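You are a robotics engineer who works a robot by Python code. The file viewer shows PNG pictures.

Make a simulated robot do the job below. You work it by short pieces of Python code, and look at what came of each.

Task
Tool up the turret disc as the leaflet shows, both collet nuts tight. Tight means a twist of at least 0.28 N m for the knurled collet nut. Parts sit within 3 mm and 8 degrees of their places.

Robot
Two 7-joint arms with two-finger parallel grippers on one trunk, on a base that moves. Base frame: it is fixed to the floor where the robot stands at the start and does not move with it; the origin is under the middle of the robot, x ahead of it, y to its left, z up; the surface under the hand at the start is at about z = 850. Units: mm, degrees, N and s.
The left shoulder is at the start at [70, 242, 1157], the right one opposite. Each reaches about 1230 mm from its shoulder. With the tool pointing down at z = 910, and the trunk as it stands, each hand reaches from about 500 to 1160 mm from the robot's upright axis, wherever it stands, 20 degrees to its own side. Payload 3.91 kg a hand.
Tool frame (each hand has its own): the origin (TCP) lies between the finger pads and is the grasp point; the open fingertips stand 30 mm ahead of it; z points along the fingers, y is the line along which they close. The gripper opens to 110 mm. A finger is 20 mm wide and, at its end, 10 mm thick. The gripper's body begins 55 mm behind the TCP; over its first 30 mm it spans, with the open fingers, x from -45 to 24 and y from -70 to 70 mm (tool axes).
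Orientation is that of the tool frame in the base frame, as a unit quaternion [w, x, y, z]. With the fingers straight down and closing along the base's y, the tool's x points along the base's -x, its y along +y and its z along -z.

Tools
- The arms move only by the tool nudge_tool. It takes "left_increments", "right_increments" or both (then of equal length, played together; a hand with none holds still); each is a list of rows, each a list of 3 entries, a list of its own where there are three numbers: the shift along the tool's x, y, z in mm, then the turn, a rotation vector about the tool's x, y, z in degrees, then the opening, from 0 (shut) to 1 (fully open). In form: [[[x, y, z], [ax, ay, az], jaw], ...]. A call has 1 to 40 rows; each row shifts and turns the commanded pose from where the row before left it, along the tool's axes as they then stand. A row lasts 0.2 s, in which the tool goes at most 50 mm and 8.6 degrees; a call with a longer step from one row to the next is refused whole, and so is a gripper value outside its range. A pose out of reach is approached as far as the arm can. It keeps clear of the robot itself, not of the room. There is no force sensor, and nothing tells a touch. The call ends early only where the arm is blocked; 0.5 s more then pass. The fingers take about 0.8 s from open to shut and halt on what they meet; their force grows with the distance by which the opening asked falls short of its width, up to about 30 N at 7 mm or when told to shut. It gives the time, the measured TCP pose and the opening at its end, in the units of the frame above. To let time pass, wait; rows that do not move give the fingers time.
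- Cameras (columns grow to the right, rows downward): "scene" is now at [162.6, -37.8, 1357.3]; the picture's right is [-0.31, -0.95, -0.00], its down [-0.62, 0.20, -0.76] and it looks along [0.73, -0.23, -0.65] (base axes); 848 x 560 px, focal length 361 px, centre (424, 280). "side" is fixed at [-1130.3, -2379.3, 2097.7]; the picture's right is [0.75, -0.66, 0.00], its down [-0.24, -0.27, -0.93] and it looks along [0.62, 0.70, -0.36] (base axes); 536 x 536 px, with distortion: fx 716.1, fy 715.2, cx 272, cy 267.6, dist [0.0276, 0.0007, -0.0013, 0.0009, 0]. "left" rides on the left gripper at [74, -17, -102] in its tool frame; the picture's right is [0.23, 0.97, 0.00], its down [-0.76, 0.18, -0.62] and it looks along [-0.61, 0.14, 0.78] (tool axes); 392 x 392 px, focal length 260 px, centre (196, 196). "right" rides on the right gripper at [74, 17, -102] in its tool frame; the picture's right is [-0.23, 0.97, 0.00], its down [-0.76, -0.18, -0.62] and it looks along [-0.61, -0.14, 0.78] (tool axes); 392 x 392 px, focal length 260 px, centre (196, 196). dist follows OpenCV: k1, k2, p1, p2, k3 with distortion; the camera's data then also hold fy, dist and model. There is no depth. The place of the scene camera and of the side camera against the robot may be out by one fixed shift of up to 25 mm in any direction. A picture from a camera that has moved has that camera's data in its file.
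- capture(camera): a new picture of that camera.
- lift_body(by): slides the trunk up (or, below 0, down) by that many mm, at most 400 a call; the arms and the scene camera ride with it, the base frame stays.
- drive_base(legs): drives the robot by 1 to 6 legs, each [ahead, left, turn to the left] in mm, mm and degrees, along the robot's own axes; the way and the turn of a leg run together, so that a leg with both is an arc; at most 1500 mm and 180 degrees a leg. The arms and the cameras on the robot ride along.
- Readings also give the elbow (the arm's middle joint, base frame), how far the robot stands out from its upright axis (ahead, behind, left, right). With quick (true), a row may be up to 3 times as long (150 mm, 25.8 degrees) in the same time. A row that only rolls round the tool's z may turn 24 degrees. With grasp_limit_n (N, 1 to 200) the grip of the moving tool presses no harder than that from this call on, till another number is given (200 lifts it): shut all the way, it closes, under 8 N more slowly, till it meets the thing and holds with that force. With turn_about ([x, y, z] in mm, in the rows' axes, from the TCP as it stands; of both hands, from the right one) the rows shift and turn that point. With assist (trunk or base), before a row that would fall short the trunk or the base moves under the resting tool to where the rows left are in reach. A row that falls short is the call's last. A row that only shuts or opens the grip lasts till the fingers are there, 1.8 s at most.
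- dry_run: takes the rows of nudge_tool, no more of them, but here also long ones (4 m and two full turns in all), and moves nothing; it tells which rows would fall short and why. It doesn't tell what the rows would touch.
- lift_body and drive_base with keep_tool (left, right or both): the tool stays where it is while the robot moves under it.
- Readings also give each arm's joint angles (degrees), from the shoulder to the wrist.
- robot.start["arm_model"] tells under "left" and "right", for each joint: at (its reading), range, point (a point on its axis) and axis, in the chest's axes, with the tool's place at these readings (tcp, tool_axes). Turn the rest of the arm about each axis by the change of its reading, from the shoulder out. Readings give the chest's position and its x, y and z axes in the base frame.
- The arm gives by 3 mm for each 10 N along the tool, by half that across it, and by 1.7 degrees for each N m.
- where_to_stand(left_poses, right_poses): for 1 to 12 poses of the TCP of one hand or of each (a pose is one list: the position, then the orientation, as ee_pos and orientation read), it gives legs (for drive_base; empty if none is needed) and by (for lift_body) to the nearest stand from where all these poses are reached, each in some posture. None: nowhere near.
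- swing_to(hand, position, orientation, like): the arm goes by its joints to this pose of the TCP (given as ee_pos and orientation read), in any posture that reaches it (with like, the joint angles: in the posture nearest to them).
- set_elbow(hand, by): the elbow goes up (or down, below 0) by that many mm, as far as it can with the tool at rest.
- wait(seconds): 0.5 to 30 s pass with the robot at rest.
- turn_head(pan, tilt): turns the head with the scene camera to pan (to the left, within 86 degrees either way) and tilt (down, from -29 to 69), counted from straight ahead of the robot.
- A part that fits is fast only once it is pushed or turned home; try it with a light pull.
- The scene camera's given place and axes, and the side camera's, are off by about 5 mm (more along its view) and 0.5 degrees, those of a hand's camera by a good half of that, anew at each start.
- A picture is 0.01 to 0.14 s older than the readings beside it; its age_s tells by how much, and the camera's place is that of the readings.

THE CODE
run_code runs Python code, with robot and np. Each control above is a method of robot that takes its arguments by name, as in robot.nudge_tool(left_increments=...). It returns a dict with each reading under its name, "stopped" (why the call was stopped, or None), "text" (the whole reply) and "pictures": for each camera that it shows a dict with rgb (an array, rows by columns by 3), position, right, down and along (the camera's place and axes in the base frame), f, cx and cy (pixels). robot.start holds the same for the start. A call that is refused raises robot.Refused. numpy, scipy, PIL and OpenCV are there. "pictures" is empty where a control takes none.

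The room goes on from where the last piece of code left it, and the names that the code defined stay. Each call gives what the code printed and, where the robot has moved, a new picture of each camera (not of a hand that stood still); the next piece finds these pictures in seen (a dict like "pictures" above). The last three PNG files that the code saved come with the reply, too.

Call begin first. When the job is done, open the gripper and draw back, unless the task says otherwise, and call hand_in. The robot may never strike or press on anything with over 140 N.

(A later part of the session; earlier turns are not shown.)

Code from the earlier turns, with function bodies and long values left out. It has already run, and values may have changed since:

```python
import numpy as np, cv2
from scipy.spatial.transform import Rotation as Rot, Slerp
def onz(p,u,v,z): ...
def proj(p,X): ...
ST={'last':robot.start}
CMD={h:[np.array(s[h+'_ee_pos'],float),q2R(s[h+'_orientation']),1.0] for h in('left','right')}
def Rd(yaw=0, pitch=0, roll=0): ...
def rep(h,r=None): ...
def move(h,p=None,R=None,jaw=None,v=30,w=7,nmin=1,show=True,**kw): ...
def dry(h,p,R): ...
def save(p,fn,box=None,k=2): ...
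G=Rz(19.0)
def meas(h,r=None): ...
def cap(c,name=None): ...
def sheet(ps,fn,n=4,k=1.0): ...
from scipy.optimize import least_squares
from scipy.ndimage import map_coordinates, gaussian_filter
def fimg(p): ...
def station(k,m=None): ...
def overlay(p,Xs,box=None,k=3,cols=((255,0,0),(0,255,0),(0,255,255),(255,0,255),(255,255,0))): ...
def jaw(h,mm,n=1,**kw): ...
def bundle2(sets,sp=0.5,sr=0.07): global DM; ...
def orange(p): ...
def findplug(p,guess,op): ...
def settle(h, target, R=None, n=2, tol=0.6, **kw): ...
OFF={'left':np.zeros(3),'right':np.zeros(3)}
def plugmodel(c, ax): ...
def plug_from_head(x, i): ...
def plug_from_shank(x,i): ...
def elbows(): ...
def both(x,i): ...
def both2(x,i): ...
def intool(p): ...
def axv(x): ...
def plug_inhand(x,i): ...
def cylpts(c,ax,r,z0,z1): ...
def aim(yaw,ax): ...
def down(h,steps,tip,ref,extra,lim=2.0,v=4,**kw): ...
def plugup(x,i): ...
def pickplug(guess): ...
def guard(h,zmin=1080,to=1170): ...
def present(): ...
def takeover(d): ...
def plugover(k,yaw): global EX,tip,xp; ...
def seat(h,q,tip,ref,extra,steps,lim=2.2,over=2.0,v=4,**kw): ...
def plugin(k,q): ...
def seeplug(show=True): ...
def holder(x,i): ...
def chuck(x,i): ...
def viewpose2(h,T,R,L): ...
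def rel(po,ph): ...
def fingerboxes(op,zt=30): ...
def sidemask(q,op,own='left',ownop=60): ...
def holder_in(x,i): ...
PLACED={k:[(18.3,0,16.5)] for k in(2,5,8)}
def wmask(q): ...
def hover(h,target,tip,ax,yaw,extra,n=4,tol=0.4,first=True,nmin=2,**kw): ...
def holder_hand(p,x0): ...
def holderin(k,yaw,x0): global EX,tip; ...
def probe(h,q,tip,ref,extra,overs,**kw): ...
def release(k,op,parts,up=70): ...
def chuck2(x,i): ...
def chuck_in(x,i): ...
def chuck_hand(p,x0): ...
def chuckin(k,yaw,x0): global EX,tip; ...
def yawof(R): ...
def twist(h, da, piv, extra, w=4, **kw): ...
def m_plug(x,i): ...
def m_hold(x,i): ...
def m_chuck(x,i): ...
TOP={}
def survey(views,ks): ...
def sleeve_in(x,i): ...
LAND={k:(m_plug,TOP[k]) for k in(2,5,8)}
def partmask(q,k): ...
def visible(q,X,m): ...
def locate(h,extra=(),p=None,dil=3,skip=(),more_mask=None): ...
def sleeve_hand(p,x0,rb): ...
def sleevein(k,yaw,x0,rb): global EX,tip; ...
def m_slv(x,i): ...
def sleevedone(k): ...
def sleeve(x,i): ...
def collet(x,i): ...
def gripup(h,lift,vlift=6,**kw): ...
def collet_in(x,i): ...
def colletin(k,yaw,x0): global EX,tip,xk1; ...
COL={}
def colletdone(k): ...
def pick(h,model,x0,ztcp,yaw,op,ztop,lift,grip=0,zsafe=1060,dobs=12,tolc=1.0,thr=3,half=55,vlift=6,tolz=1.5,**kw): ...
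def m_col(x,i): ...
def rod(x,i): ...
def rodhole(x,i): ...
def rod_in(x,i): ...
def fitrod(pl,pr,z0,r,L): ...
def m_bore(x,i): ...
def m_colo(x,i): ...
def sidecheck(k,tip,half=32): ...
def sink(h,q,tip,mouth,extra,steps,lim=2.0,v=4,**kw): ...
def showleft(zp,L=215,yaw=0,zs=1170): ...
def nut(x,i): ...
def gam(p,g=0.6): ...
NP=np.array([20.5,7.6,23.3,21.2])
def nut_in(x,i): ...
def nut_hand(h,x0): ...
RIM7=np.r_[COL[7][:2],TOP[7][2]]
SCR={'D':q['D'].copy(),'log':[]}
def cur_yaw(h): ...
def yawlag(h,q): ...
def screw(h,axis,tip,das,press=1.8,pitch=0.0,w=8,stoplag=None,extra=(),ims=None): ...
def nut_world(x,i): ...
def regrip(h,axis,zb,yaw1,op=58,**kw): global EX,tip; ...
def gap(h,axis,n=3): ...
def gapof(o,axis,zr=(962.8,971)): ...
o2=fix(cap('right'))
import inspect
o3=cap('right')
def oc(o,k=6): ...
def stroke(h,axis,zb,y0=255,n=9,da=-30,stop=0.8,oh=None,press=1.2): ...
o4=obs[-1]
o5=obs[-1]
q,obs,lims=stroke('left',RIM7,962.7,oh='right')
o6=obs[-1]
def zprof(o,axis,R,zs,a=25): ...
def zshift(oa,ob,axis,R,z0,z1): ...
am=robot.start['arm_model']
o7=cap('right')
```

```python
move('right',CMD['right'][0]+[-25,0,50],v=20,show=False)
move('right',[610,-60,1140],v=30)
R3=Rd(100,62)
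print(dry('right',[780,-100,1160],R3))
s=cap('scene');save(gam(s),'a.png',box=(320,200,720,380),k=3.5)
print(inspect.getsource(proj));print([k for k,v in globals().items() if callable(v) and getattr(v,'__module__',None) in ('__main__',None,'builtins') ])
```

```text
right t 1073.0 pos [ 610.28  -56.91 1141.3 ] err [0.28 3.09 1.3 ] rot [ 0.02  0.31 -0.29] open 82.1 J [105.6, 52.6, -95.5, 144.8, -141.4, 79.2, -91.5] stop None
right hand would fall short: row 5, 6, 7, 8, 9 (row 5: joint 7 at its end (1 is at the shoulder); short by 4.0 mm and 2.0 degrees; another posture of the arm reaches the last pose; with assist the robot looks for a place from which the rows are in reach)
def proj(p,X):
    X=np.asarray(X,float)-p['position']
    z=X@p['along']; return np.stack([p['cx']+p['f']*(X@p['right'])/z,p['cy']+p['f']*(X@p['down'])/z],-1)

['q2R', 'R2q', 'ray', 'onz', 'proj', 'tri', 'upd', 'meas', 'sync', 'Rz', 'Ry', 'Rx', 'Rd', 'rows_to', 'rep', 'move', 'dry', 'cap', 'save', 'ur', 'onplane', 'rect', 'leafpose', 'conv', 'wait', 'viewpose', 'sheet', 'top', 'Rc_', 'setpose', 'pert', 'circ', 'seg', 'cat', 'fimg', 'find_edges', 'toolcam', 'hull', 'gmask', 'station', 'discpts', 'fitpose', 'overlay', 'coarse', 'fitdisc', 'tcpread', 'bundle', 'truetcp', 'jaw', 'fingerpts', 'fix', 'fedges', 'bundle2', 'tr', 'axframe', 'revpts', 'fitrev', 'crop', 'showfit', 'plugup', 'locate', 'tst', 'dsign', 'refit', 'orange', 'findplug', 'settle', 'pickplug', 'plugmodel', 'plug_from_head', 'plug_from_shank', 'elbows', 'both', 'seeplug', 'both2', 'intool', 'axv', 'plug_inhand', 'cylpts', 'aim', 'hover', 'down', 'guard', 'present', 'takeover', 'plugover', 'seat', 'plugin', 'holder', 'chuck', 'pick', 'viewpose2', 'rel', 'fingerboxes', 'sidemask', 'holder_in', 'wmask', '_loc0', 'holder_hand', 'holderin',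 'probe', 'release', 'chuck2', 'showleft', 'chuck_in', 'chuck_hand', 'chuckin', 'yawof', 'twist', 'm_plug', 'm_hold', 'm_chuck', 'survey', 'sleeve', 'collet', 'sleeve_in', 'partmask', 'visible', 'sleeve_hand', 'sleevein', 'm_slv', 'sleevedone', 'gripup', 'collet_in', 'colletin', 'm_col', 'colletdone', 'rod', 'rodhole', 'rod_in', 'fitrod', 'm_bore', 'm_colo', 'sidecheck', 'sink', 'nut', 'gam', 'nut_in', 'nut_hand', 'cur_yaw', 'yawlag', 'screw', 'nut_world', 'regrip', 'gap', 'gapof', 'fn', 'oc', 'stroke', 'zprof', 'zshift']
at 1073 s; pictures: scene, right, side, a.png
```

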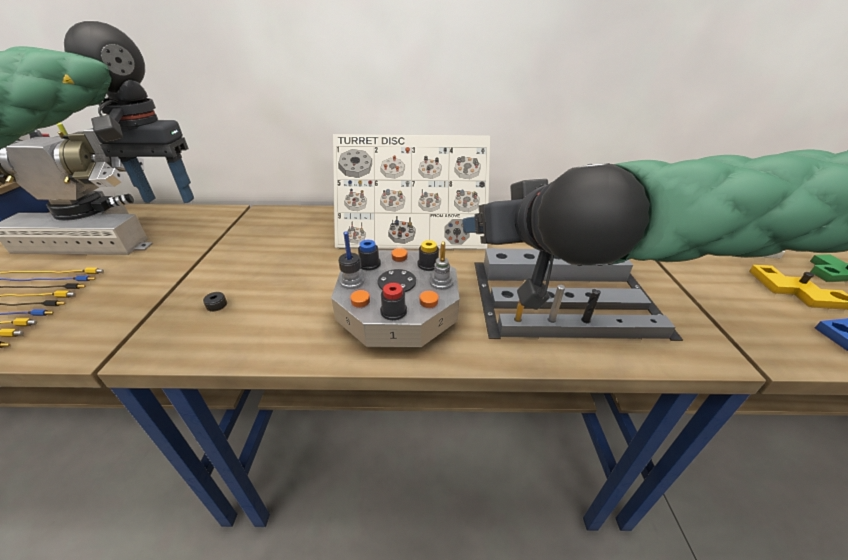

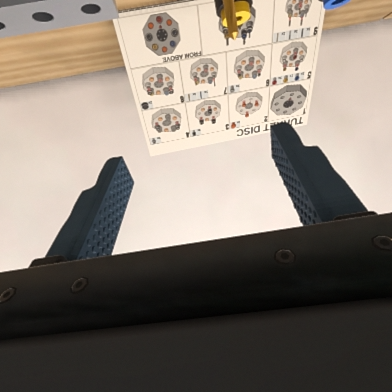

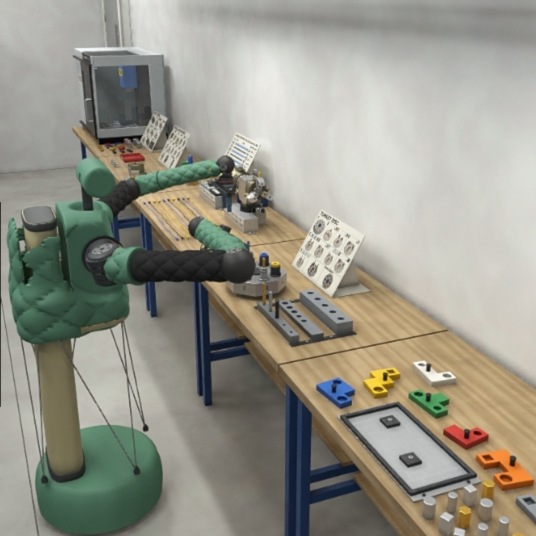

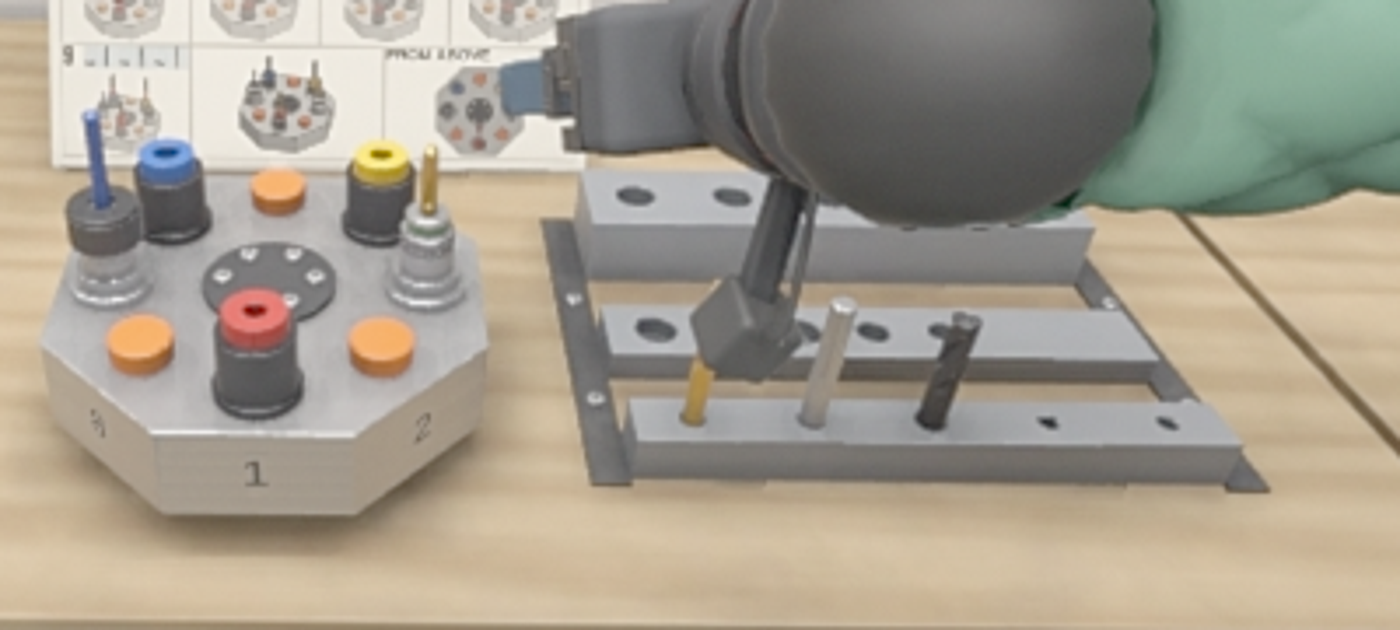

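```python
def cp(u,v): return (320+u/3.5,200+v/3.5)
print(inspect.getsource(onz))
for nm,uv,z in [('front',(627,403),882),('front',(636,443),882),('front',(1240,445),882),('midbot',(616,379),850),('mid',(611,356),875),('mid',(600,309),875),('backbot',(597,281),850),('back',(592,225),905),('back',(580,172),905),('drill hole',(693,423),882)]:
    print(nm,onz(s,cp(*uv),z) if True else 0)
from scipy.optimize import least_squares
def chest():
    return G@np.array(ST['last']['chest position']),G@np.array(ST['last']['chest axes']).T
def FK(h,J):
    m=am[h];R=np.eye(3);t=np.zeros(3);P=[]
    for a0,pt,ax,j in zip(m['at'],m['point'],m['axis'],J):
        pt=np.array(pt);P.append(R@pt+t);Ri=Rot.from_rotvec(np.array(ax)/np.linalg.norm(ax)*np.radians(j-a0)).as_matrix()
        t=t+R@(pt-Ri@pt);R=R@Ri
    c,C=chest()
    return c+C@(R@np.array(m['tcp'])+t),C@R@np.array(m['tool_axes']).T,np.array([c+C@p for p in P])
for h in('left','right'):
    p,R,P=FK(h,ST['last'][h+'_joint angles']);pm,Rm=meas(h);print(p-pm,Rot.from_matrix(R@Rm.T).as_rotvec(degrees=True),P[3],G@ST['last'][h+'_elbow'])
def IK(h,p,R,J0,ze=None):
    rg=np.array(am[h]['range'])
    def f(J):
        a,b,P=FK(h,J);r=[a-p,3*Rot.from_matrix(b@R.T).as_rotvec(degrees=True)]
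        if ze is not None: r.append([0.1*(P[3][2]-ze)])
        return np.concatenate(r+[1e-3*(J-J0)])
    J0=np.clip(np.array(J0,float),rg[:,0]+1,rg[:,1]-1);r=least_squares(f,J0,bounds=(rg[:,0],rg[:,1]));return r.x,np.abs(r.fun[:6]).max(),FK(h,r.x)[2]
A3=np.r_[COL[3][:2],943]
for al in (75,90,105):
  for th in (28,):
    R=Rd(al,90-th);p=A3-22*R[:,2]
    for ze in (1100,1200,1300):
        for J0 in ([96,40,-90,110,-140,70,-150],[96,40,-90,110,40,-70,0],[96,40,-90,110,-140,70,165]):
            J,e,P=IK('right',p,R,J0,ze)
            if e<1: print(al,th,ze,J.round(0),P[3].round(0),P[5].round(0))
```

```text
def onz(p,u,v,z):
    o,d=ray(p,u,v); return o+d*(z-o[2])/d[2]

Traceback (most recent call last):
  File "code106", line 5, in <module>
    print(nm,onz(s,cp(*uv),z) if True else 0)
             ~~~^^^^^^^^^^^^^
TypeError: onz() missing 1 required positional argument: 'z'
at 1073 s; pictures: none, as the robot has not moved
```

```python
for nm,uv,z in [('front',(627,403),882),('front',(636,443),882),('front',(1240,445),882),('midbot',(616,379),850),('mid',(611,356),875),('mid',(600,309),875),('backbot',(597,281),850),('back',(592,225),905),('back',(580,172),905),('drill hole',(693,423),882)]:
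    print(nm,onz(s,*cp(*uv),z))
from scipy.optimize import least_squares
def chest():
    return G@np.array(ST['last']['chest position']),G@np.array(ST['last']['chest axes']).T
def FK(h,J):
    m=am[h];R=np.eye(3);t=np.zeros(3);P=[]
    for a0,pt,ax,j in zip(m['at'],m['point'],m['axis'],J):
        pt=np.array(pt);P.append(R@pt+t);Ri=Rot.from_rotvec(np.array(ax)/np.linalg.norm(ax)*np.radians(j-a0)).as_matrix()
        t=t+R@(pt-Ri@pt);R=R@Ri
    c,C=chest()
    return c+C@(R@np.array(m['tcp'])+t),C@R@np.array(m['tool_axes']).T,np.array([c+C@p for p in P])
for h in('left','right'):
    p,R,P=FK(h,ST['last'][h+'_joint angles']);pm,Rm=meas(h);print(p-pm,Rot.from_matrix(R@Rm.T).as_rotvec(degrees=True),P[3],G@ST['last'][h+'_elbow'])
def IK(h,p,R,J0,ze=None):
    rg=np.array(am[h]['range'])
    def f(J):
        a,b,P=FK(h,J);r=[a-p,3*Rot.from_matrix(b@R.T).as_rotvec(degrees=True)]
        if ze is not None: r.append([0.1*(P[3][2]-ze)])
        return np.concatenate(r+[1e-3*(J-J0)])
    J0=np.clip(np.array(J0,float),rg[:,0]+1,rg[:,1]-1);r=least_squares(f,J0,bounds=(rg[:,0],rg[:,1]),max_nfev=60);return r.x,np.abs(r.fun[:6]).max(),FK(h,r.x)[2]
A3=np.r_[COL[3][:2],943]
for al in (75,90,105):
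  for th in (28,):
    R=Rd(al,90-th);p=A3-22*R[:,2]
    for ze in (1100,1200,1300):
        for J0 in ([96,40,-90,110,-140,70,-150],[96,40,-90,110,40,-70,0],[96,40,-90,110,-140,70,165]):
            J,e,P=IK('right',p,R,J0,ze)
            if e<1: print(al,th,ze,J.round(0),P[3].round(0),P[5].round(0))
```

```text
front [737.56 -98.54 882.  ]
front [702.89 -97.77 882.  ]
front [ 701.56 -442.71  882.  ]
midbot [ 797.91 -105.62  850.  ]
mid [790.61 -98.33 875.  ]
mid [840.16 -98.96 875.  ]
backbot [ 907.2  -109.82  850.  ]
back [896.22 -98.75 905.  ]
back [ 967.42 -100.5   905.  ]
drill hole [ 719.93 -134.01  882.  ]
[-8.95  1.61  4.47] [-0.13 -0.52 -0.09] [ 346.51  768.85 1181.67] [ 344.21  762.19 1185.6 ]
[-8.56  2.01  5.79] [-0.24 -0.59 -0.1 ] [ 412.24 -587.59 1263.1 ] [ 411.63 -590.35 1258.7 ]
75 28 1100 [ 79.  51. -90. 111. 111. -26. -35.] [ 431. -576. 1100.] [ 708. -163. 1043.]
75 28 1100 [ 79.  51. -90. 111. -69.  26. 145.] [ 431. -576. 1100.] [ 708. -163. 1043.]
75 28 1200 [  97.   48. -112.  111.  137.  -16.  -54.] [ 450. -563. 1200.] [ 708. -163. 1043.]
75 28 1200 [  97.   48. -112.  111.  -43.   16.  126.] [ 450. -563. 1200.] [ 708. -163. 1043.]
75 28 1300 [ 111.   42. -133.  111. -161.  -13. -110.] [ 469. -520. 1300.] [ 708. -163. 1043.]
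75 28 1300 [ 111.   42. -133.  111.   19.   13.   71.] [ 469. -520. 1300.] [ 708. -163. 1043.]
90 28 1100 [ 80.  48. -90. 104. 133. -39. -62.] [ 448. -560. 1100.] [ 756. -170. 1043.]
90 28 1100 [ 80.  48. -90. 104. -47.  39. 118.] [ 448. -560. 1100.] [ 756. -170. 1043.]
90 28 1200 [  96.   46. -112.  104.  157.  -32.  -80.] [ 466. -546. 1200.] [ 756. -170. 1043.]
90 28 1200 [  96.   46. -112.  104.  -24.   32.  100.] [ 466. -546. 1200.] [ 756. -170. 1043.]
90 28 1300 [ 113.   37. -137.  104. -164.  -31. -112.] [ 487. -488. 1320.] [ 756. -170. 1042.]
90 28 1300 [ 111.   39. -133.  104.    9.   30.   74.] [ 484. -501. 1300.] [ 756. -170. 1043.]
105 28 1100 [ 80.  44. -90.  96. 142. -54. -76.] [ 473. -534. 1100.] [ 805. -163. 1043.]
105 28 1100 [ 80.  44. -90.  96. -38.  54. 104.] [ 473. -534. 1100.] [ 805. -163. 1043.]
105 28 1200 [  96.   42. -112.   96.  161.  -48.  -91.] [ 489. -519. 1200.] [ 805. -163. 1043.]
105 28 1200 [  96.   42. -112.   96.  -19.   48.   89.] [ 489. -519. 1200.] [ 805. -163. 1043.]
105 28 1300 [ 114.   31. -141.   96. -164.  -48. -118.] [ 511. -441. 1338.] [ 805. -164. 1042.]
105 28 1300 [ 110.   35. -133.   96.    5.   47.   71.] [ 505. -471. 1300.] [ 805. -163. 1043.]
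at 1073 s; pictures: none, as the robot has not moved
```

```python
def gboxes(h,op):
    o=op/2;sy=17 if h=='right' else -17
    return {'tipA':((-10,o,5),(10,o+10,30)),'tipB':((-10,-o-10,5),(10,-o,30)),'finA':((-11,o,-55),(11,o+21,5)),'finB':((-11,-o-21,-55),(11,-o,5)),
     'body':((-45,-70,-85),(24,70,-55)),'body2':((-45,-70,-115),(35,70,-85)),'flange':((-45,-45,-150),(60,45,-115)),'cam':((52,sy-26,-138),(106,sy+26,-84)),'ball':((-46,-46,-238),(46,46,-150))}
def boxpts(lo,hi,st=5):
    ax=[np.linspace(a,b,max(2,int((b-a)/st)+1)) for a,b in zip(lo,hi)];X=np.stack(np.meshgrid(*ax,indexing='ij'),-1).reshape(-1,3)
    return X[np.any((abs(X-lo)<1e-6)|(abs(X-hi)<1e-6),1)]
def cylp(c,r,z0,z1):
    A=np.radians(np.arange(0,360,10));Z=np.linspace(z0,z1,max(2,int((z1-z0)/3)))
    L=[[c[0]+r*np.cos(a),c[1]+r*np.sin(a),z] for a in A for z in Z]+[[c[0]+f*r*np.cos(a),c[1]+f*r*np.sin(a),z1] for a in A for f in(0,.33,.66)];return np.array(L)
def obstacles(skip=()):
    O={}
    for k,v in PLACED.items():
        if k in skip: continue
        O['st%d'%k]=np.vstack([cylp(station(k),r,928.5+a,928.5+b) for r,a,b in v])
    for n,(y,r,t) in RACKTOOLS.items(): O[n]=cylp((696,y),r,882,t)
    O['row1']=boxpts(np.array((675,-445,850)),np.array((718,-95,883)));O['row2']=boxpts(np.array((760,-445,850)),np.array((822,-95,882)));O['row3']=boxpts(np.array((865,-445,850)),np.array((948,-95,908)))
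    g=np.stack(np.meshgrid(np.arange(-124,125,4.),np.arange(-124,125,4.)),-1).reshape(-1,2);g=g[abs(g).sum(1)<=124*2**.5]
    O['disc']=np.vstack([np.c_[g+[755.78,108.99],np.full(len(g),z)] for z in(928.5,915,900,880)])
    return O
RACKTOOLS={'drill':(-135.1,6,983),'ream':(-202.9,7,966),'mill':(-270.8,8,956)}
def clear(h,p,R,op,O,n=5):
    res=[]
    for nm,X in O.items():
        Y=(X-p)@R
        for b,(lo,hi) in gboxes(h,op).items():
            res.append((round(float(np.linalg.norm(np.maximum(0,np.maximum(np.array(lo)-Y,Y-np.array(hi))),axis=1).min()),1),b,nm))
    return sorted(res)[:n]
def gpts(h,p,R,op): return np.vstack([p+boxpts(np.array(lo),np.array(hi))@R.T for lo,hi in gboxes(h,op).values()])
O=obstacles(skip=(3,))
for al in (90,98,105):
  for th in (20,25,30):
    R=Rd(al,90-th);p=np.r_[COL[3][:2],944]-22*R[:,2]
    print(al,th,clear('right',p,R,56,O,4))
    print('    turner',[(y,clear('right',p,R,42,{'t':gpts('left',np.r_[COL[3][:2],996],Rd(y),58)},1)[0][:2]) for y in (al-45,al-30,al,al+30,al+135,al+150,al+180)])
```

```text
90 20 [(0.0, 'cam', 'row1'), (0.0, 'cam', 'row2'), (3.4, 'tipA', 'disc'), (3.4, 'tipB', 'disc')]
    turner [(45, (0.0, 'finB')), (60, (0.0, 'finB')), (90, (6.3, 'finA')), (120, (0.0, 'finA')), (225, (0.0, 'finB')), (240, (0.0, 'finB')), (270, (6.3, 'finA'))]
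90 25 [(3.1, 'tipA', 'disc'), (3.1, 'tipB', 'disc'), (7.6, 'body2', 'drill'), (8.2, 'tipB', 'st4')]
    turner [(45, (0.0, 'finB')), (60, (0.0, 'finB')), (90, (4.7, 'finA')), (120, (0.0, 'finA')), (225, (0.0, 'finB')), (240, (0.0, 'finB')), (270, (4.7, 'finA'))]
90 30 [(3.3, 'tipA', 'disc'), (3.3, 'tipB', 'disc'), (7.9, 'tipB', 'st4'), (9.4, 'flange', 'drill')]
    turner [(45, (0.0, 'finB')), (60, (0.0, 'finB')), (90, (3.1, 'finA')), (120, (0.0, 'finA')), (225, (0.0, 'finB')), (240, (0.0, 'finB')), (270, (3.1, 'finA'))]
98 20 [(0.0, 'cam', 'row2'), (3.4, 'tipA', 'disc'), (3.4, 'tipB', 'disc'), (5.2, 'body2', 'drill')]
    turner [(53, (0.0, 'finB')), (68, (0.0, 'finB')), (98, (6.3, 'finA')), (128, (0.0, 'finA')), (233, (0.0, 'finB')), (248, (0.0, 'finB')), (278, (6.3, 'finA'))]
98 25 [(3.1, 'tipA', 'disc'), (3.1, 'tipB', 'disc'), (5.6, 'body2', 'drill'), (6.7, 'tipB', 'st4')]
    turner [(53, (0.0, 'finB')), (68, (0.0, 'finB')), (98, (4.7, 'finA')), (128, (0.0, 'finA')), (233, (0.0, 'finB')), (248, (0.0, 'finB')), (278, (4.7, 'finA'))]
98 30 [(2.9, 'tipB', 'disc'), (3.1, 'tipA', 'disc'), (6.8, 'body2', 'drill'), (6.8, 'tipB', 'st4')]
    turner [(53, (0.0, 'finB')), (68, (0.0, 'finB')), (98, (3.1, 'finA')), (128, (0.0, 'finA')), (233, (0.0, 'finB')), (248, (0.0, 'finB')), (278, (3.1, 'finA'))]
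105 20 [(0.0, 'cam', 'row2'), (3.4, 'tipA', 'disc'), (3.4, 'tipB', 'disc'), (6.2, 'tipB', 'st4')]
    turner [(60, (0.0, 'finB')), (75, (0.0, 'finB')), (105, (6.3, 'finA')), (135, (0.0, 'finA')), (240, (0.0, 'finB')), (255, (0.0, 'finB')), (285, (6.3, 'finA'))]
105 25 [(3.1, 'tipA', 'disc'), (3.1, 'tipB', 'disc'), (5.9, 'finB', 'st4'), (6.3, 'tipB', 'st4')]
    turner [(60, (0.0, 'finB')), (75, (0.0, 'finB')), (105, (4.7, 'finA')), (135, (0.0, 'finA')), (240, (0.0, 'finB')), (255, (0.0, 'finB')), (285, (4.7, 'finA'))]
105 30 [(2.8, 'tipB', 'disc'), (2.9, 'tipA', 'disc'), (5.1, 'finB', 'st4'), (6.3, 'tipB', 'st4')]
    turner [(60, (0.0, 'finB')), (75, (0.0, 'finB')), (105, (3.1, 'finA')), (135, (0.0, 'finA')), (240, (0.0, 'finB')), (255, (0.0, 'finB')), (285, (3.1, 'finA'))]
at 1073 s; pictures: none, as the robot has not moved
```

```python
def segd(a,b,X):
    t=np.clip((X-a)@(b-a)/((b-a)@(b-a)),0,1);return np.linalg.norm(X-a-t[:,None]*(b-a),axis=1).min()
for al in (98,104,110):
  for th in (6,12,18):
    R=Rd(al+180,-(90-th));p=np.r_[COL[3][:2],942]-22*R[:,2]
    J,e,P=IK('right',p,R,[96,44,-112,100,-22,42,-90],1230)
    print(al,th,clear('right',p,R,58,O,6),'\n    J',J.round(0),round(e,1),'forearm',[round(segd(P[3],P[5],O[n])-48) for n in RACKTOOLS],'wrist',P[5].round(0))
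    print('    turner',[(y,clear('right',p,R,50,{'t':gpts('left',np.r_[COL[3][:2],1001],Rd(y),54)},1)[0][:2]) for y in (45,60,75,90,105,120,135,150,225,240,255,275)])
```

```text
98 6 [(2.7, 'tipA', 'disc'), (2.9, 'tipB', 'disc'), (4.3, 'finA', 'disc'), (4.3, 'finB', 'disc'), (5.2, 'body2', 'drill'), (5.2, 'tipA', 'st4')] 
    J [ 101.   40. -129.   97.   28.   50. -128.] 0.0 forearm [50, 14, 19] wrist [ 786. -191.  964.]
    turner [(45, (15.0, 'finA')), (60, (14.8, 'finA')), (75, (15.4, 'finA')), (90, (16.3, 'finA')), (105, (16.3, 'finB')), (120, (15.4, 'finB')), (135, (14.8, 'finB')), (150, (15.0, 'finB')), (225, (11.6, 'cam')), (240, (14.8, 'finA')), (255, (15.4, 'finA')), (275, (16.7, 'finA'))]
98 12 [(2.2, 'tipA', 'disc'), (2.2, 'tipB', 'disc'), (5.0, 'body2', 'drill'), (5.3, 'tipA', 'st4'), (6.3, 'finA', 'disc'), (6.3, 'finB', 'disc')] 
    J [ 101.   41. -126.   98.   18.   46. -120.] 0.0 forearm [48, 23, 34] wrist [ 785. -188.  986.]
    turner [(45, (11.4, 'cam')), (60, (11.2, 'finA')), (75, (10.1, 'cam')), (90, (10.8, 'cam')), (105, (11.8, 'cam')), (120, (12.6, 'finB')), (135, (11.2, 'finB')), (150, (11.5, 'finB')), (225, (0.0, 'cam')), (240, (3.4, 'cam')), (255, (12.4, 'finA')), (275, (14.9, 'finA'))]
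98 18 [(1.5, 'tipB', 'disc'), (1.9, 'tipA', 'disc'), (5.0, 'body2', 'drill'), (5.4, 'tipA', 'st4'), (8.3, 'finA', 'disc'), (8.3, 'finB', 'disc')] 
    J [ 101.   42. -123.   99.    7.   42. -110.] 0.0 forearm [49, 35, 50] wrist [ 784. -182. 1007.]
    turner [(45, (0.0, 'cam')), (60, (4.6, 'cam')), (75, (0.0, 'cam')), (90, (0.0, 'cam')), (105, (0.0, 'cam')), (120, (0.0, 'cam')), (135, (7.3, 'cam')), (150, (7.9, 'finB')), (225, (0.0, 'cam')), (240, (0.0, 'cam')), (255, (1.3, 'cam')), (275, (12.9, 'finA'))]
104 6 [(2.7, 'tipA', 'disc'), (2.8, 'tipB', 'disc'), (4.3, 'finB', 'disc'), (4.4, 'finA', 'disc'), (5.0, 'tipA', 'st4'), (7.8, 'body2', 'row3')] 
    J [ 101.   38. -129.   93.   24.   57. -126.] 0.0 forearm [62, 28, 30] wrist [ 807. -187.  964.]
    turner [(45, (14.9, 'finA')), (60, (14.9, 'finA')), (75, (15.1, 'finA')), (90, (15.9, 'finA')), (105, (17.1, 'finB')), (120, (15.8, 'finB')), (135, (15.0, 'finB')), (150, (15.0, 'finB')), (225, (11.4, 'cam')), (240, (13.5, 'cam')), (255, (15.1, 'finA')), (275, (16.2, 'finA'))]
104 12 [(2.2, 'tipA', 'disc'), (2.3, 'tipB', 'disc'), (5.0, 'tipA', 'st4'), (6.3, 'finA', 'disc'), (6.3, 'finB', 'disc'), (9.0, 'finA', 'st4')] 
    J [ 101.   39. -126.   94.   15.   52. -118.] 0.0 forearm [62, 37, 44] wrist [ 807. -184.  986.]
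    turner [(45, (9.4, 'cam')), (60, (11.4, 'finA')), (75, (11.3, 'cam')), (90, (10.3, 'cam')), (105, (11.8, 'cam')), (120, (12.2, 'cam')), (135, (11.6, 'finB')), (150, (11.5, 'finB')), (225, (0.0, 'cam')), (240, (1.0, 'cam')), (255, (8.5, 'cam')), (275, (14.1, 'finA'))]
104 18 [(1.5, 'tipA', 'disc'), (1.5, 'tipB', 'disc'), (5.1, 'tipA', 'st4'), (7.8, 'finA', 'st4'), (8.3, 'finA', 'disc'), (8.3, 'finB', 'disc')] 
    J [ 101.   40. -123.   95.    5.   49. -110.] 0.0 forearm [63, 47, 59] wrist [ 805. -178. 1007.]
    turner [(45, (0.0, 'cam')), (60, (2.2, 'cam')), (75, (0.0, 'cam')), (90, (0.0, 'cam')), (105, (0.0, 'cam')), (120, (0.0, 'cam')), (135, (2.2, 'cam')), (150, (7.8, 'finB')), (225, (0.0, 'cam')), (240, (0.0, 'cam')), (255, (0.0, 'cam')), (275, (11.7, 'finA'))]
110 6 [(2.7, 'tipB', 'disc'), (2.8, 'tipA', 'disc'), (3.8, 'finA', 'st4'), (4.0, 'body2', 'row3'), (4.3, 'finA', 'disc'), (4.3, 'finB', 'disc')] 
    J [ 101.   36. -129.   90.   21.   63. -124.] 0.0 forearm [72, 41, 42] wrist [ 829. -181.  964.]
    turner [(45, (14.8, 'finA')), (60, (14.9, 'finA')), (75, (14.8, 'finA')), (90, (15.5, 'finA')), (105, (16.5, 'finA')), (120, (16.1, 'finB')), (135, (15.3, 'finB')), (150, (14.9, 'finB')), (225, (12.3, 'cam')), (240, (12.0, 'cam')), (255, (14.8, 'finA')), (275, (15.8, 'finA'))]
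110 12 [(2.1, 'tipA', 'disc'), (2.2, 'tipB', 'disc'), (4.2, 'finA', 'st4'), (5.5, 'tipA', 'st4'), (6.3, 'finA', 'disc'), (6.3, 'finB', 'disc')] 
    J [ 100.   37. -126.   91.   13.   59. -118.] 0.0 forearm [73, 49, 54] wrist [ 827. -177.  986.]
    turner [(45, (8.2, 'cam')), (60, (11.5, 'finA')), (75, (11.3, 'finA')), (90, (10.1, 'cam')), (105, (11.1, 'cam')), (120, (11.8, 'cam')), (135, (12.2, 'finB')), (150, (11.3, 'finB')), (225, (1.8, 'cam')), (240, (0.0, 'cam')), (255, (4.9, 'cam')), (275, (13.4, 'finA'))]
110 18 [(1.5, 'tipB', 'disc'), (1.6, 'tipA', 'disc'), (2.9, 'finA', 'st4'), (5.5, 'tipA', 'st4'), (8.3, 'finA', 'disc'), (8.3, 'finB', 'disc')] 
    J [ 100.   38. -123.   92.    4.   56. -111.] 0.0 forearm [75, 59, 68] wrist [ 825. -172. 1007.]
    turner [(45, (0.0, 'cam')), (60, (0.1, 'cam')), (75, (2.6, 'cam')), (90, (0.0, 'cam')), (105, (0.0, 'cam')), (120, (0.0, 'cam')), (135, (0.0, 'cam')), (150, (7.5, 'finB')), (225, (0.0, 'cam')), (240, (0.0, 'cam')), (255, (0.0, 'cam')), (275, (9.7, 'cam'))]
at 1073 s; pictures: none, as the robot has not moved
```

```python
RH3=Rd(-77,-82)
move('right',[720,-140,1180],Rd(-30,0),v=30,show=False)
move('right',[790,-140,1180],Rd(-77,0),v=30,show=False)
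print(dry('right',[790,-140,1150],RH3))
move('right',[790,-140,1150],RH3,jaw=60/110,v=30);print(elbows())
OFF['left']=OFF['left']
g=pick('left',nut,np.r_[767.4,512.4,873,NP],883,0,62,873,60,zsafe=1000,half=50,tolc=0.9)
if g is not None:
    xn=nut_hand('left',[0,0,11,0,0]);print(xn)
```

```text
every row is in reach
right t 1081.1 pos [ 785.11 -141.4  1151.8 ] err [-4.89 -1.4   1.8 ] rot [-0.22  0.   -0.5 ] open 60.1 J [78.0, 53.8, -69.6, 94.1, -20.5, 66.6, -74.6] stop None
[array([ 343.97,  766.87, 1179.  ]), array([ 406.97, -599.25, 1096.6 ])]
 part [767.93 512.68] tcp-part [ 0.24 -1.02 -0.19]
 part [767.94 512.65] tcp-part [ 0.07 -1.05  0.03]
 part [767.29 512.17] tcp-part [ 0.53  0.71 -0.35]
 gripped at [768.6  511.98 883.3 ] open 42.1
 lift lag -0.2 open 42.1
 lift lag 0.6 open 42.1
fit [ 0.14 -0.02 10.45 -0.26  0.08 20.5   7.6  23.3  21.2 ] n 44 of 48 mad 0.15
[ 0.14 -0.02 10.45 -0.26  0.08 20.5   7.6  23.3  21.2 ]
at 1091 s; pictures: scene, right, left, side, a.png, b.png
```

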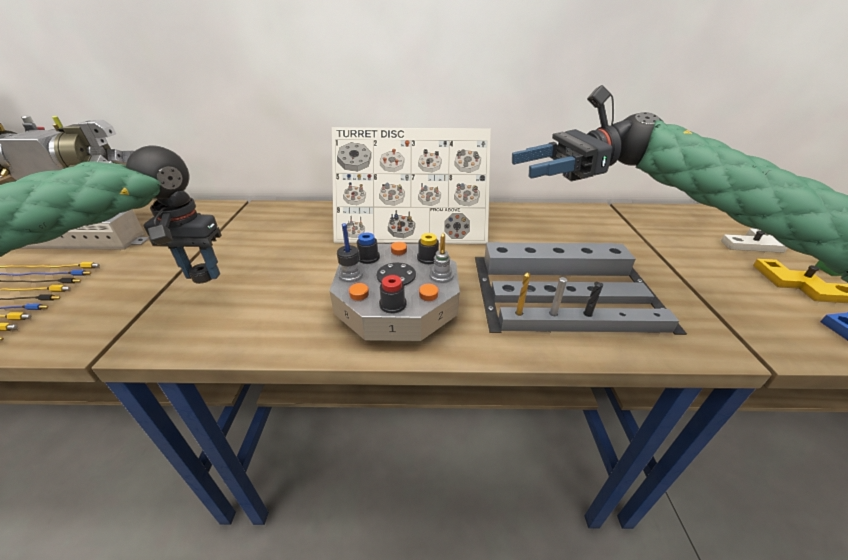

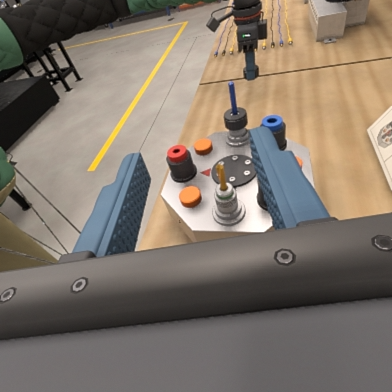

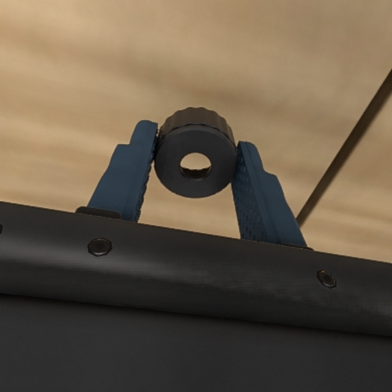

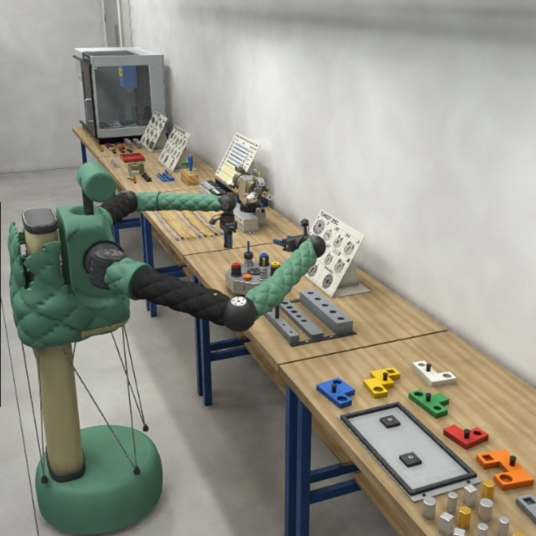

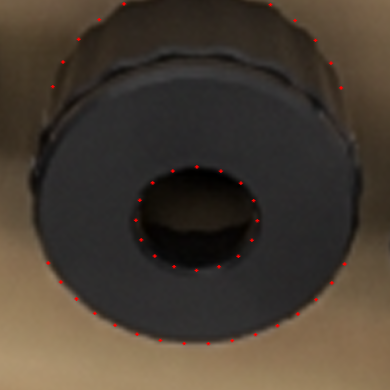

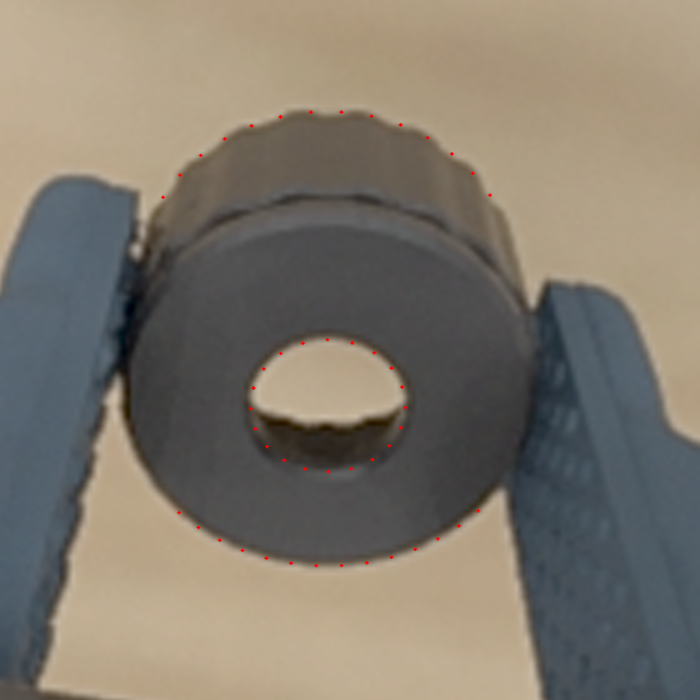

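```python
move('right',[805,-200,1150],v=30,show=False);guard('right',1200,1250);rep('right')
tip=xn[:3]+[0,0,NP[2]];axn=np.array([0,0,1.])
EX=[cylpts(tip-[0,0,NP[2]],(0,0,1),22,0,24)]
RIM3=np.r_[COL[3][:2],TOP[3][2]];print(RIM3,COL[3],TOP[3])
move('left',[767,512,1135],v=30,show=False)
print(dry('left',[756,17.3,1135],Rd(0)))
move('left',[756,17.3,1135],Rd(0),v=35);print(elbows())
move('left',[756,17.3,1090],Rd(0),v=20)
q=locate('left',EX);print(q['true'][0],q['fit'])
save(overlay(gam(q),[q['X'],np.array([np.r_[COL[3][:2],z] for z in range(984,1030,6)])],k=2.5),'a.png',k=1)
```

```text
elbow right 1098.3 -> 1245.1
right t 1094.6 pos [ 800.73 -202.12 1152.3 ] err [-4.27 -2.12  2.3 ] rot [-0.    0.06 -0.5 ] open 60.1 J [107.8, 55.5, -112.6, 89.4, 4.2, 70.5, -95.7] stop None
[756.36  17.41 972.06] [756.36  17.41 983.8 ] [755.98  17.4  972.06]
every row is in reach
left t 1100.5 pos [ 755.88   22.73 1133.8 ] err [-0.12  5.43 -1.2 ] rot [ 0.21  0.15 -0.11] open 42.1 J [97.1, 23.7, -80.1, 96.1, -82.6, 101.7, -106.4] stop None
[array([ 570.26,  486.57, 1224.  ]), array([ 386.7 , -608.88, 1247.2 ])]
left t 1102.1 pos [ 756.33   22.04 1087.7 ] err [ 0.33  4.74 -2.3 ] rot [ 0.21  0.15 -0.11] open 42.1 J [94.4, 24.2, -81.5, 97.6, -85.2, 99.5, -106.1] stop None
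[ 756.28   22.19 1087.57] (128, 0.19)
at 1102 s; pictures: scene, right, left, side, a.png
```

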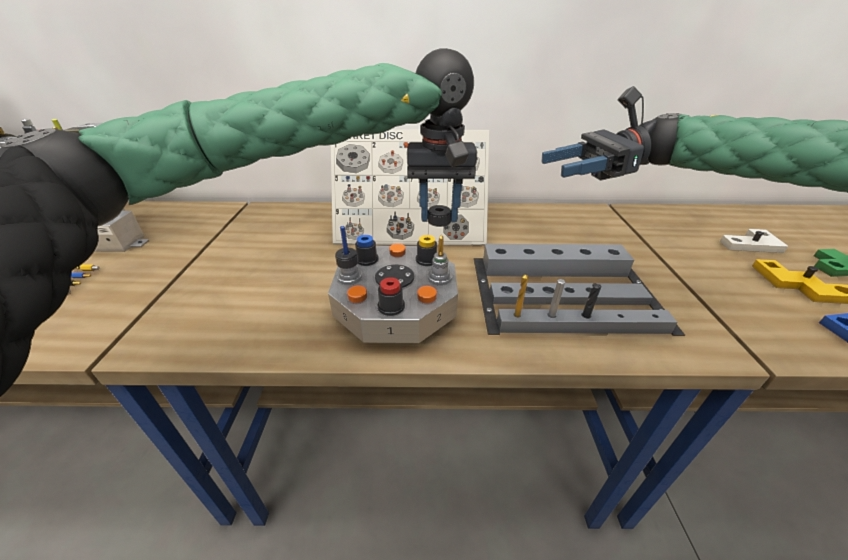

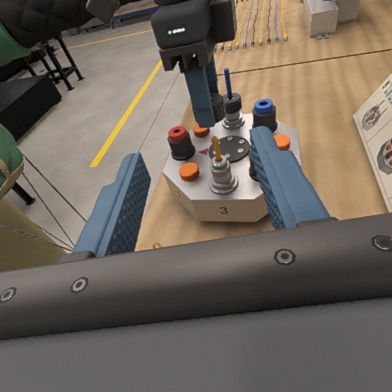

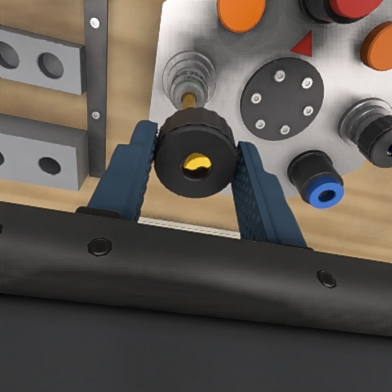

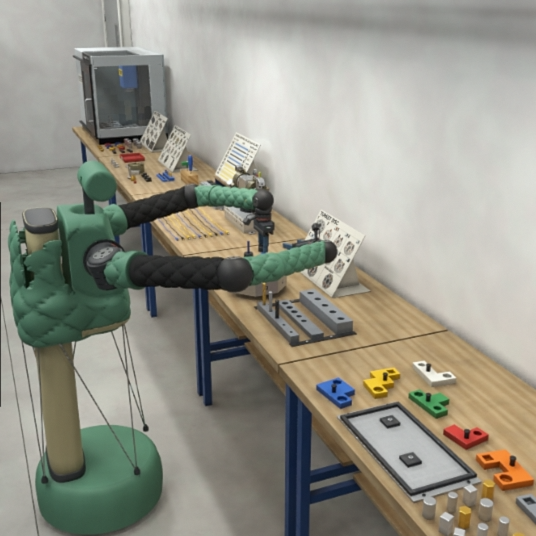

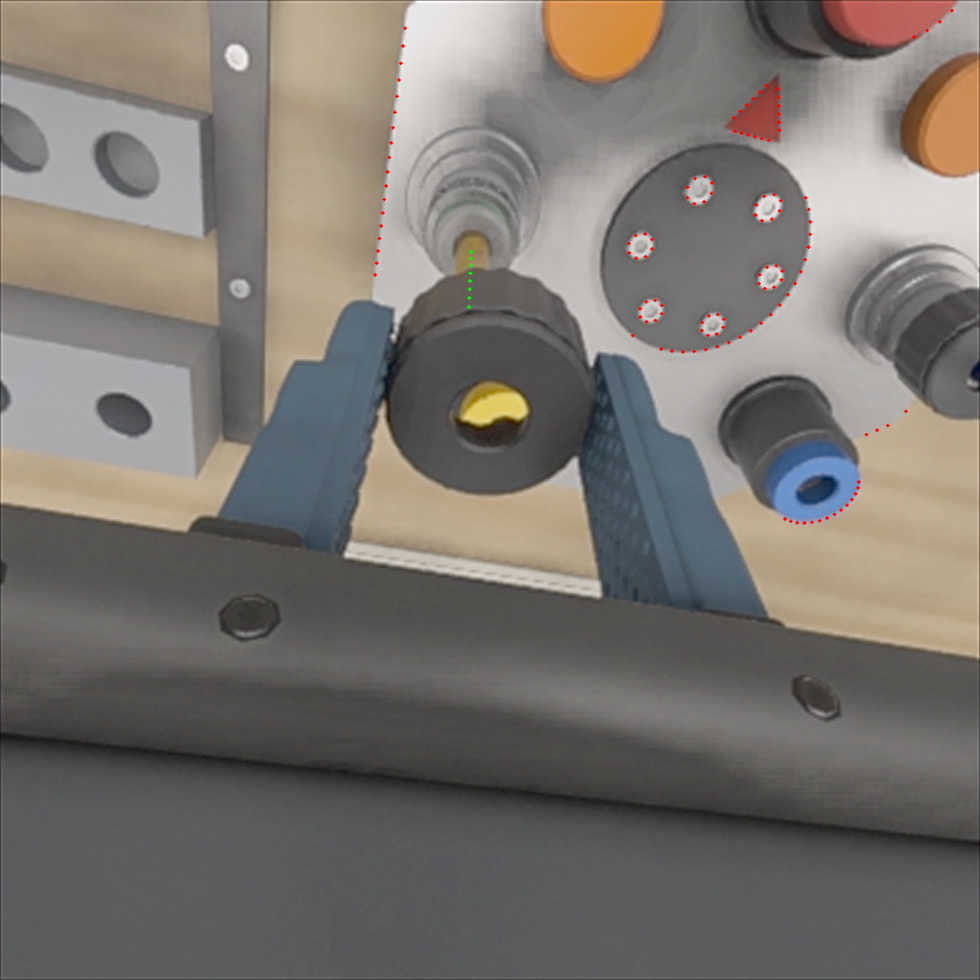

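```python
OFF['left']=CMD['left'][0]-q['true'][0];print(OFF)
q=hover('left',np.r_[RIM3[:2],1022],tip,axn,0,EX)
q=sink('left',q,tip,RIM3,EX,[8,6,5,4,4,5])
save(overlay(gam(q),[],(110,60,290,250),4),'a.png',k=1)
o=cap('right');save(gam(o),'b.png',box=(150,60,300,230),k=5)
```

```text
{'left': array([-0.28, -4.89,  2.43]), 'right': array([0., 0., 0.])}
 tip err [-1.21  0.36  0.63] tilt [ 0.21  0.04 -0.06] (131, 0.22) read-true [-0.09 -0.27  0.15]
 tip err [ 0.21 -0.65 -0.63] tilt [ 0.22  0.07 -0.09] (131, 0.23) read-true [-0.3  -0.48 -0.02]
 tip err [ 0.44  0.31 -0.58] tilt [ 0.22  0.05 -0.07] (132, 0.24) read-true [-0.05 -1.28  0.41]
 tip err [-0.26 -0.59  0.33] tilt [ 0.2   0.06 -0.07] (131, 0.21) read-true [-0.42 -0.14  0.05]
 tip err [-0.33 -0.6   0.41] tilt [ 0.19  0.07 -0.08] (131, 0.21) read-true [-0.36 -0.1  -0.04]
 depth -42.6 off [-0.04  0.11] give [-0.04  0.11  0.48] 42.1 (132, 0.23)
 depth -37.3 off [-1.   -0.05] give [-1.   -0.05  1.24] 42.1 (130, 0.26)
 depth -31.1 off [-0.28  0.09] give [-0.28  0.09  0.  ] 42.1 (129, 0.26)
 depth -28.6 off [0.52 0.55] give [0.52 0.55 1.5 ] 42.1 (121, 0.22)
 depth -23.1 off [0.27 0.68] give [0.27 0.68 0.01] 42.1 (111, 0.21)
 depth -18.0 off [0.72 0.5 ] give [ 0.72  0.5  -0.06] 42.1 (106, 0.18)
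at 1110 s; pictures: scene, left, side, a.png, b.png
```

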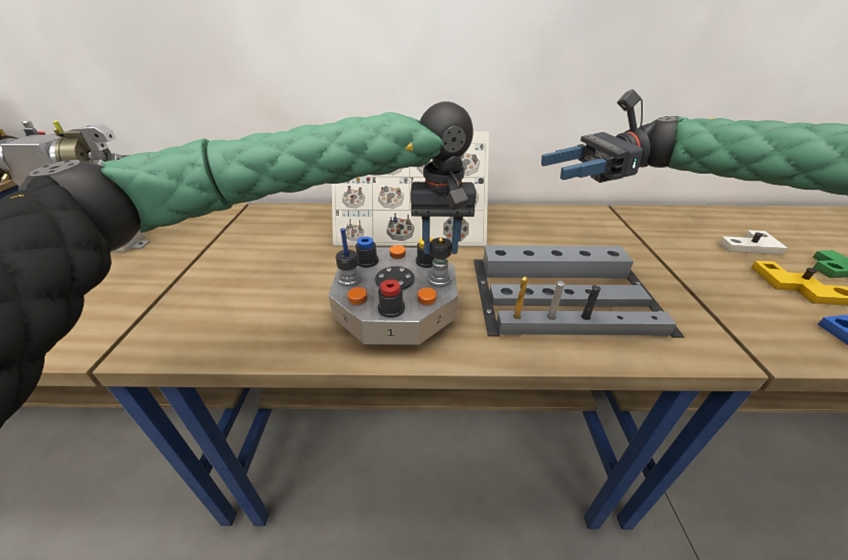

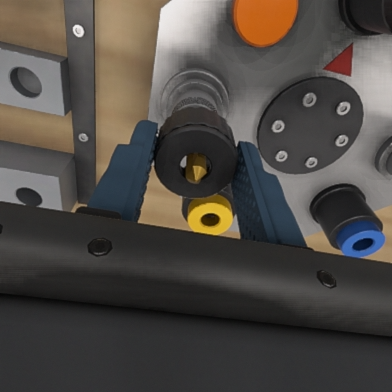

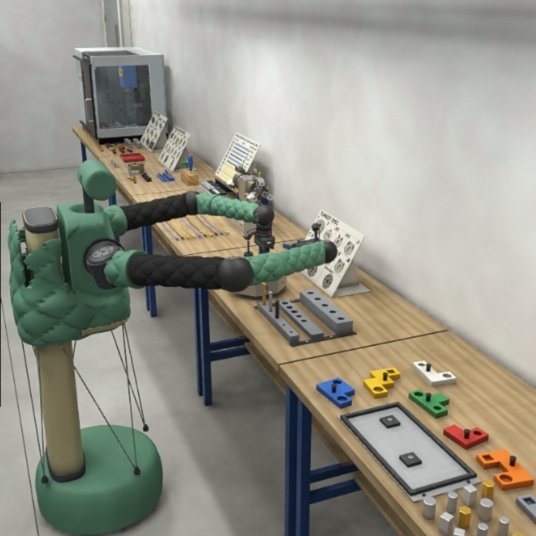

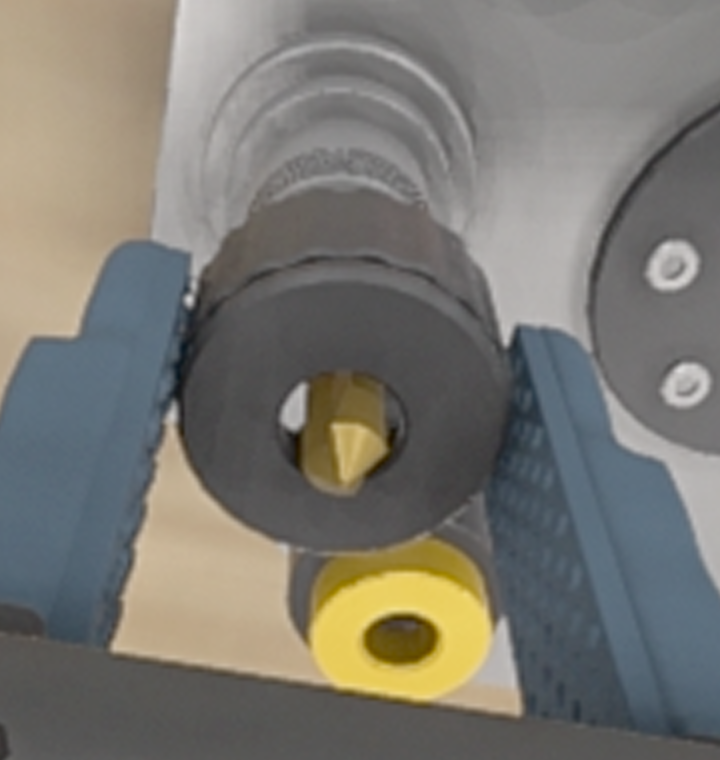

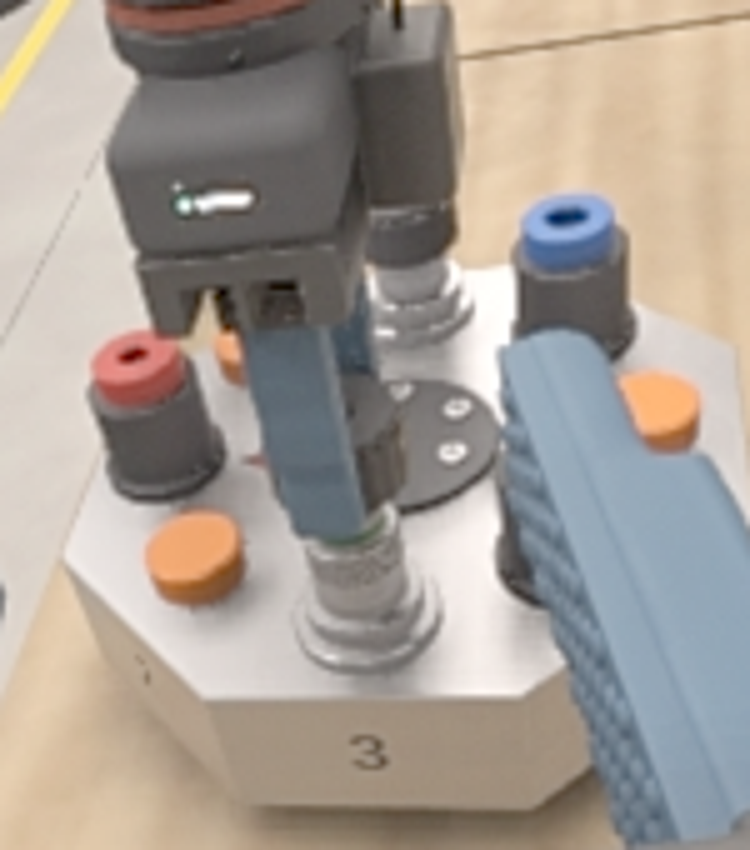

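```python
D=q['D'];T=np.r_[RIM3[:2],990]
for y in (90,180,255):
    R=aim(y,axn);move('left',T-D-R@tip,R,w=20,show=False)
rep('left')
q=hover('left',np.r_[RIM3[:2],977],tip,axn,255,EX,first=False,n=5)
q=sink('left',q,tip,RIM3,EX,[3,2,2,1.5,1.5,1],lim=1.6)
SCR['D']=q['D'].copy();SCR['yaw']=255.;print(SCR['D'])
save(overlay(gam(q),[q['X']],k=2.5),'a.png',k=1)
o=cap('right');save(gam(o),'b.png',box=(150,60,300,230),k=5)
```

```text
left t 1114.7 pos [ 756.44   17.74 1024.3 ] err [-0.74  5.03 -1.6 ] rot [ 0.41 -0.07 -0.05] open 42.1 J [91.5, 24.3, -85.5, 98.5, -88.5, 94.8, 149.3] stop None
 tip err [ 0.03 -0.13 14.36] tilt [ 0.31 -0.06 -0.04] (41, 0.18) read-true [-0.72  0.39 -0.58]
 tip err [ 0.34 -0.17  0.27] tilt [-0.16  0.13 -0.15] (37, 0.18) read-true [-0.43 -1.32 -0.28]
 tip err [-0.85 -0.25 -0.36] tilt [-0.2   0.09 -0.19] (37, 0.14) read-true [-0.58 -0.65 -0.79]
 tip err [ 0.22 -0.1  -0.58] tilt [-0.17  0.11 -0.19] (39, 0.13) read-true [-0.76 -0.02 -1.17]
 depth -1.3 off [0.32 0.05] give [ 0.32  0.05 -0.39] 42.1 (38, 0.24)
 depth 0.4 off [0.43 0.23] give [ 0.43  0.23 -0.1 ] 42.1 (37, 0.1)
 depth 3.2 off [-0.55  0.04] give [-0.55  0.04 -0.9 ] 42.1 (36, 0.2)
 depth 3.2 off [-0.53  0.03] give [-0.53  0.03  0.58] 42.1 (36, 0.15)
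 depth 3.3 off [-0.54 -0.02] give [-0.54 -0.02  2.04] 42.1 (36, 0.19)
 held back
[-0.9   4.17 -1.03]
at 1119 s; pictures: scene, left, side, a.png, b.png
```

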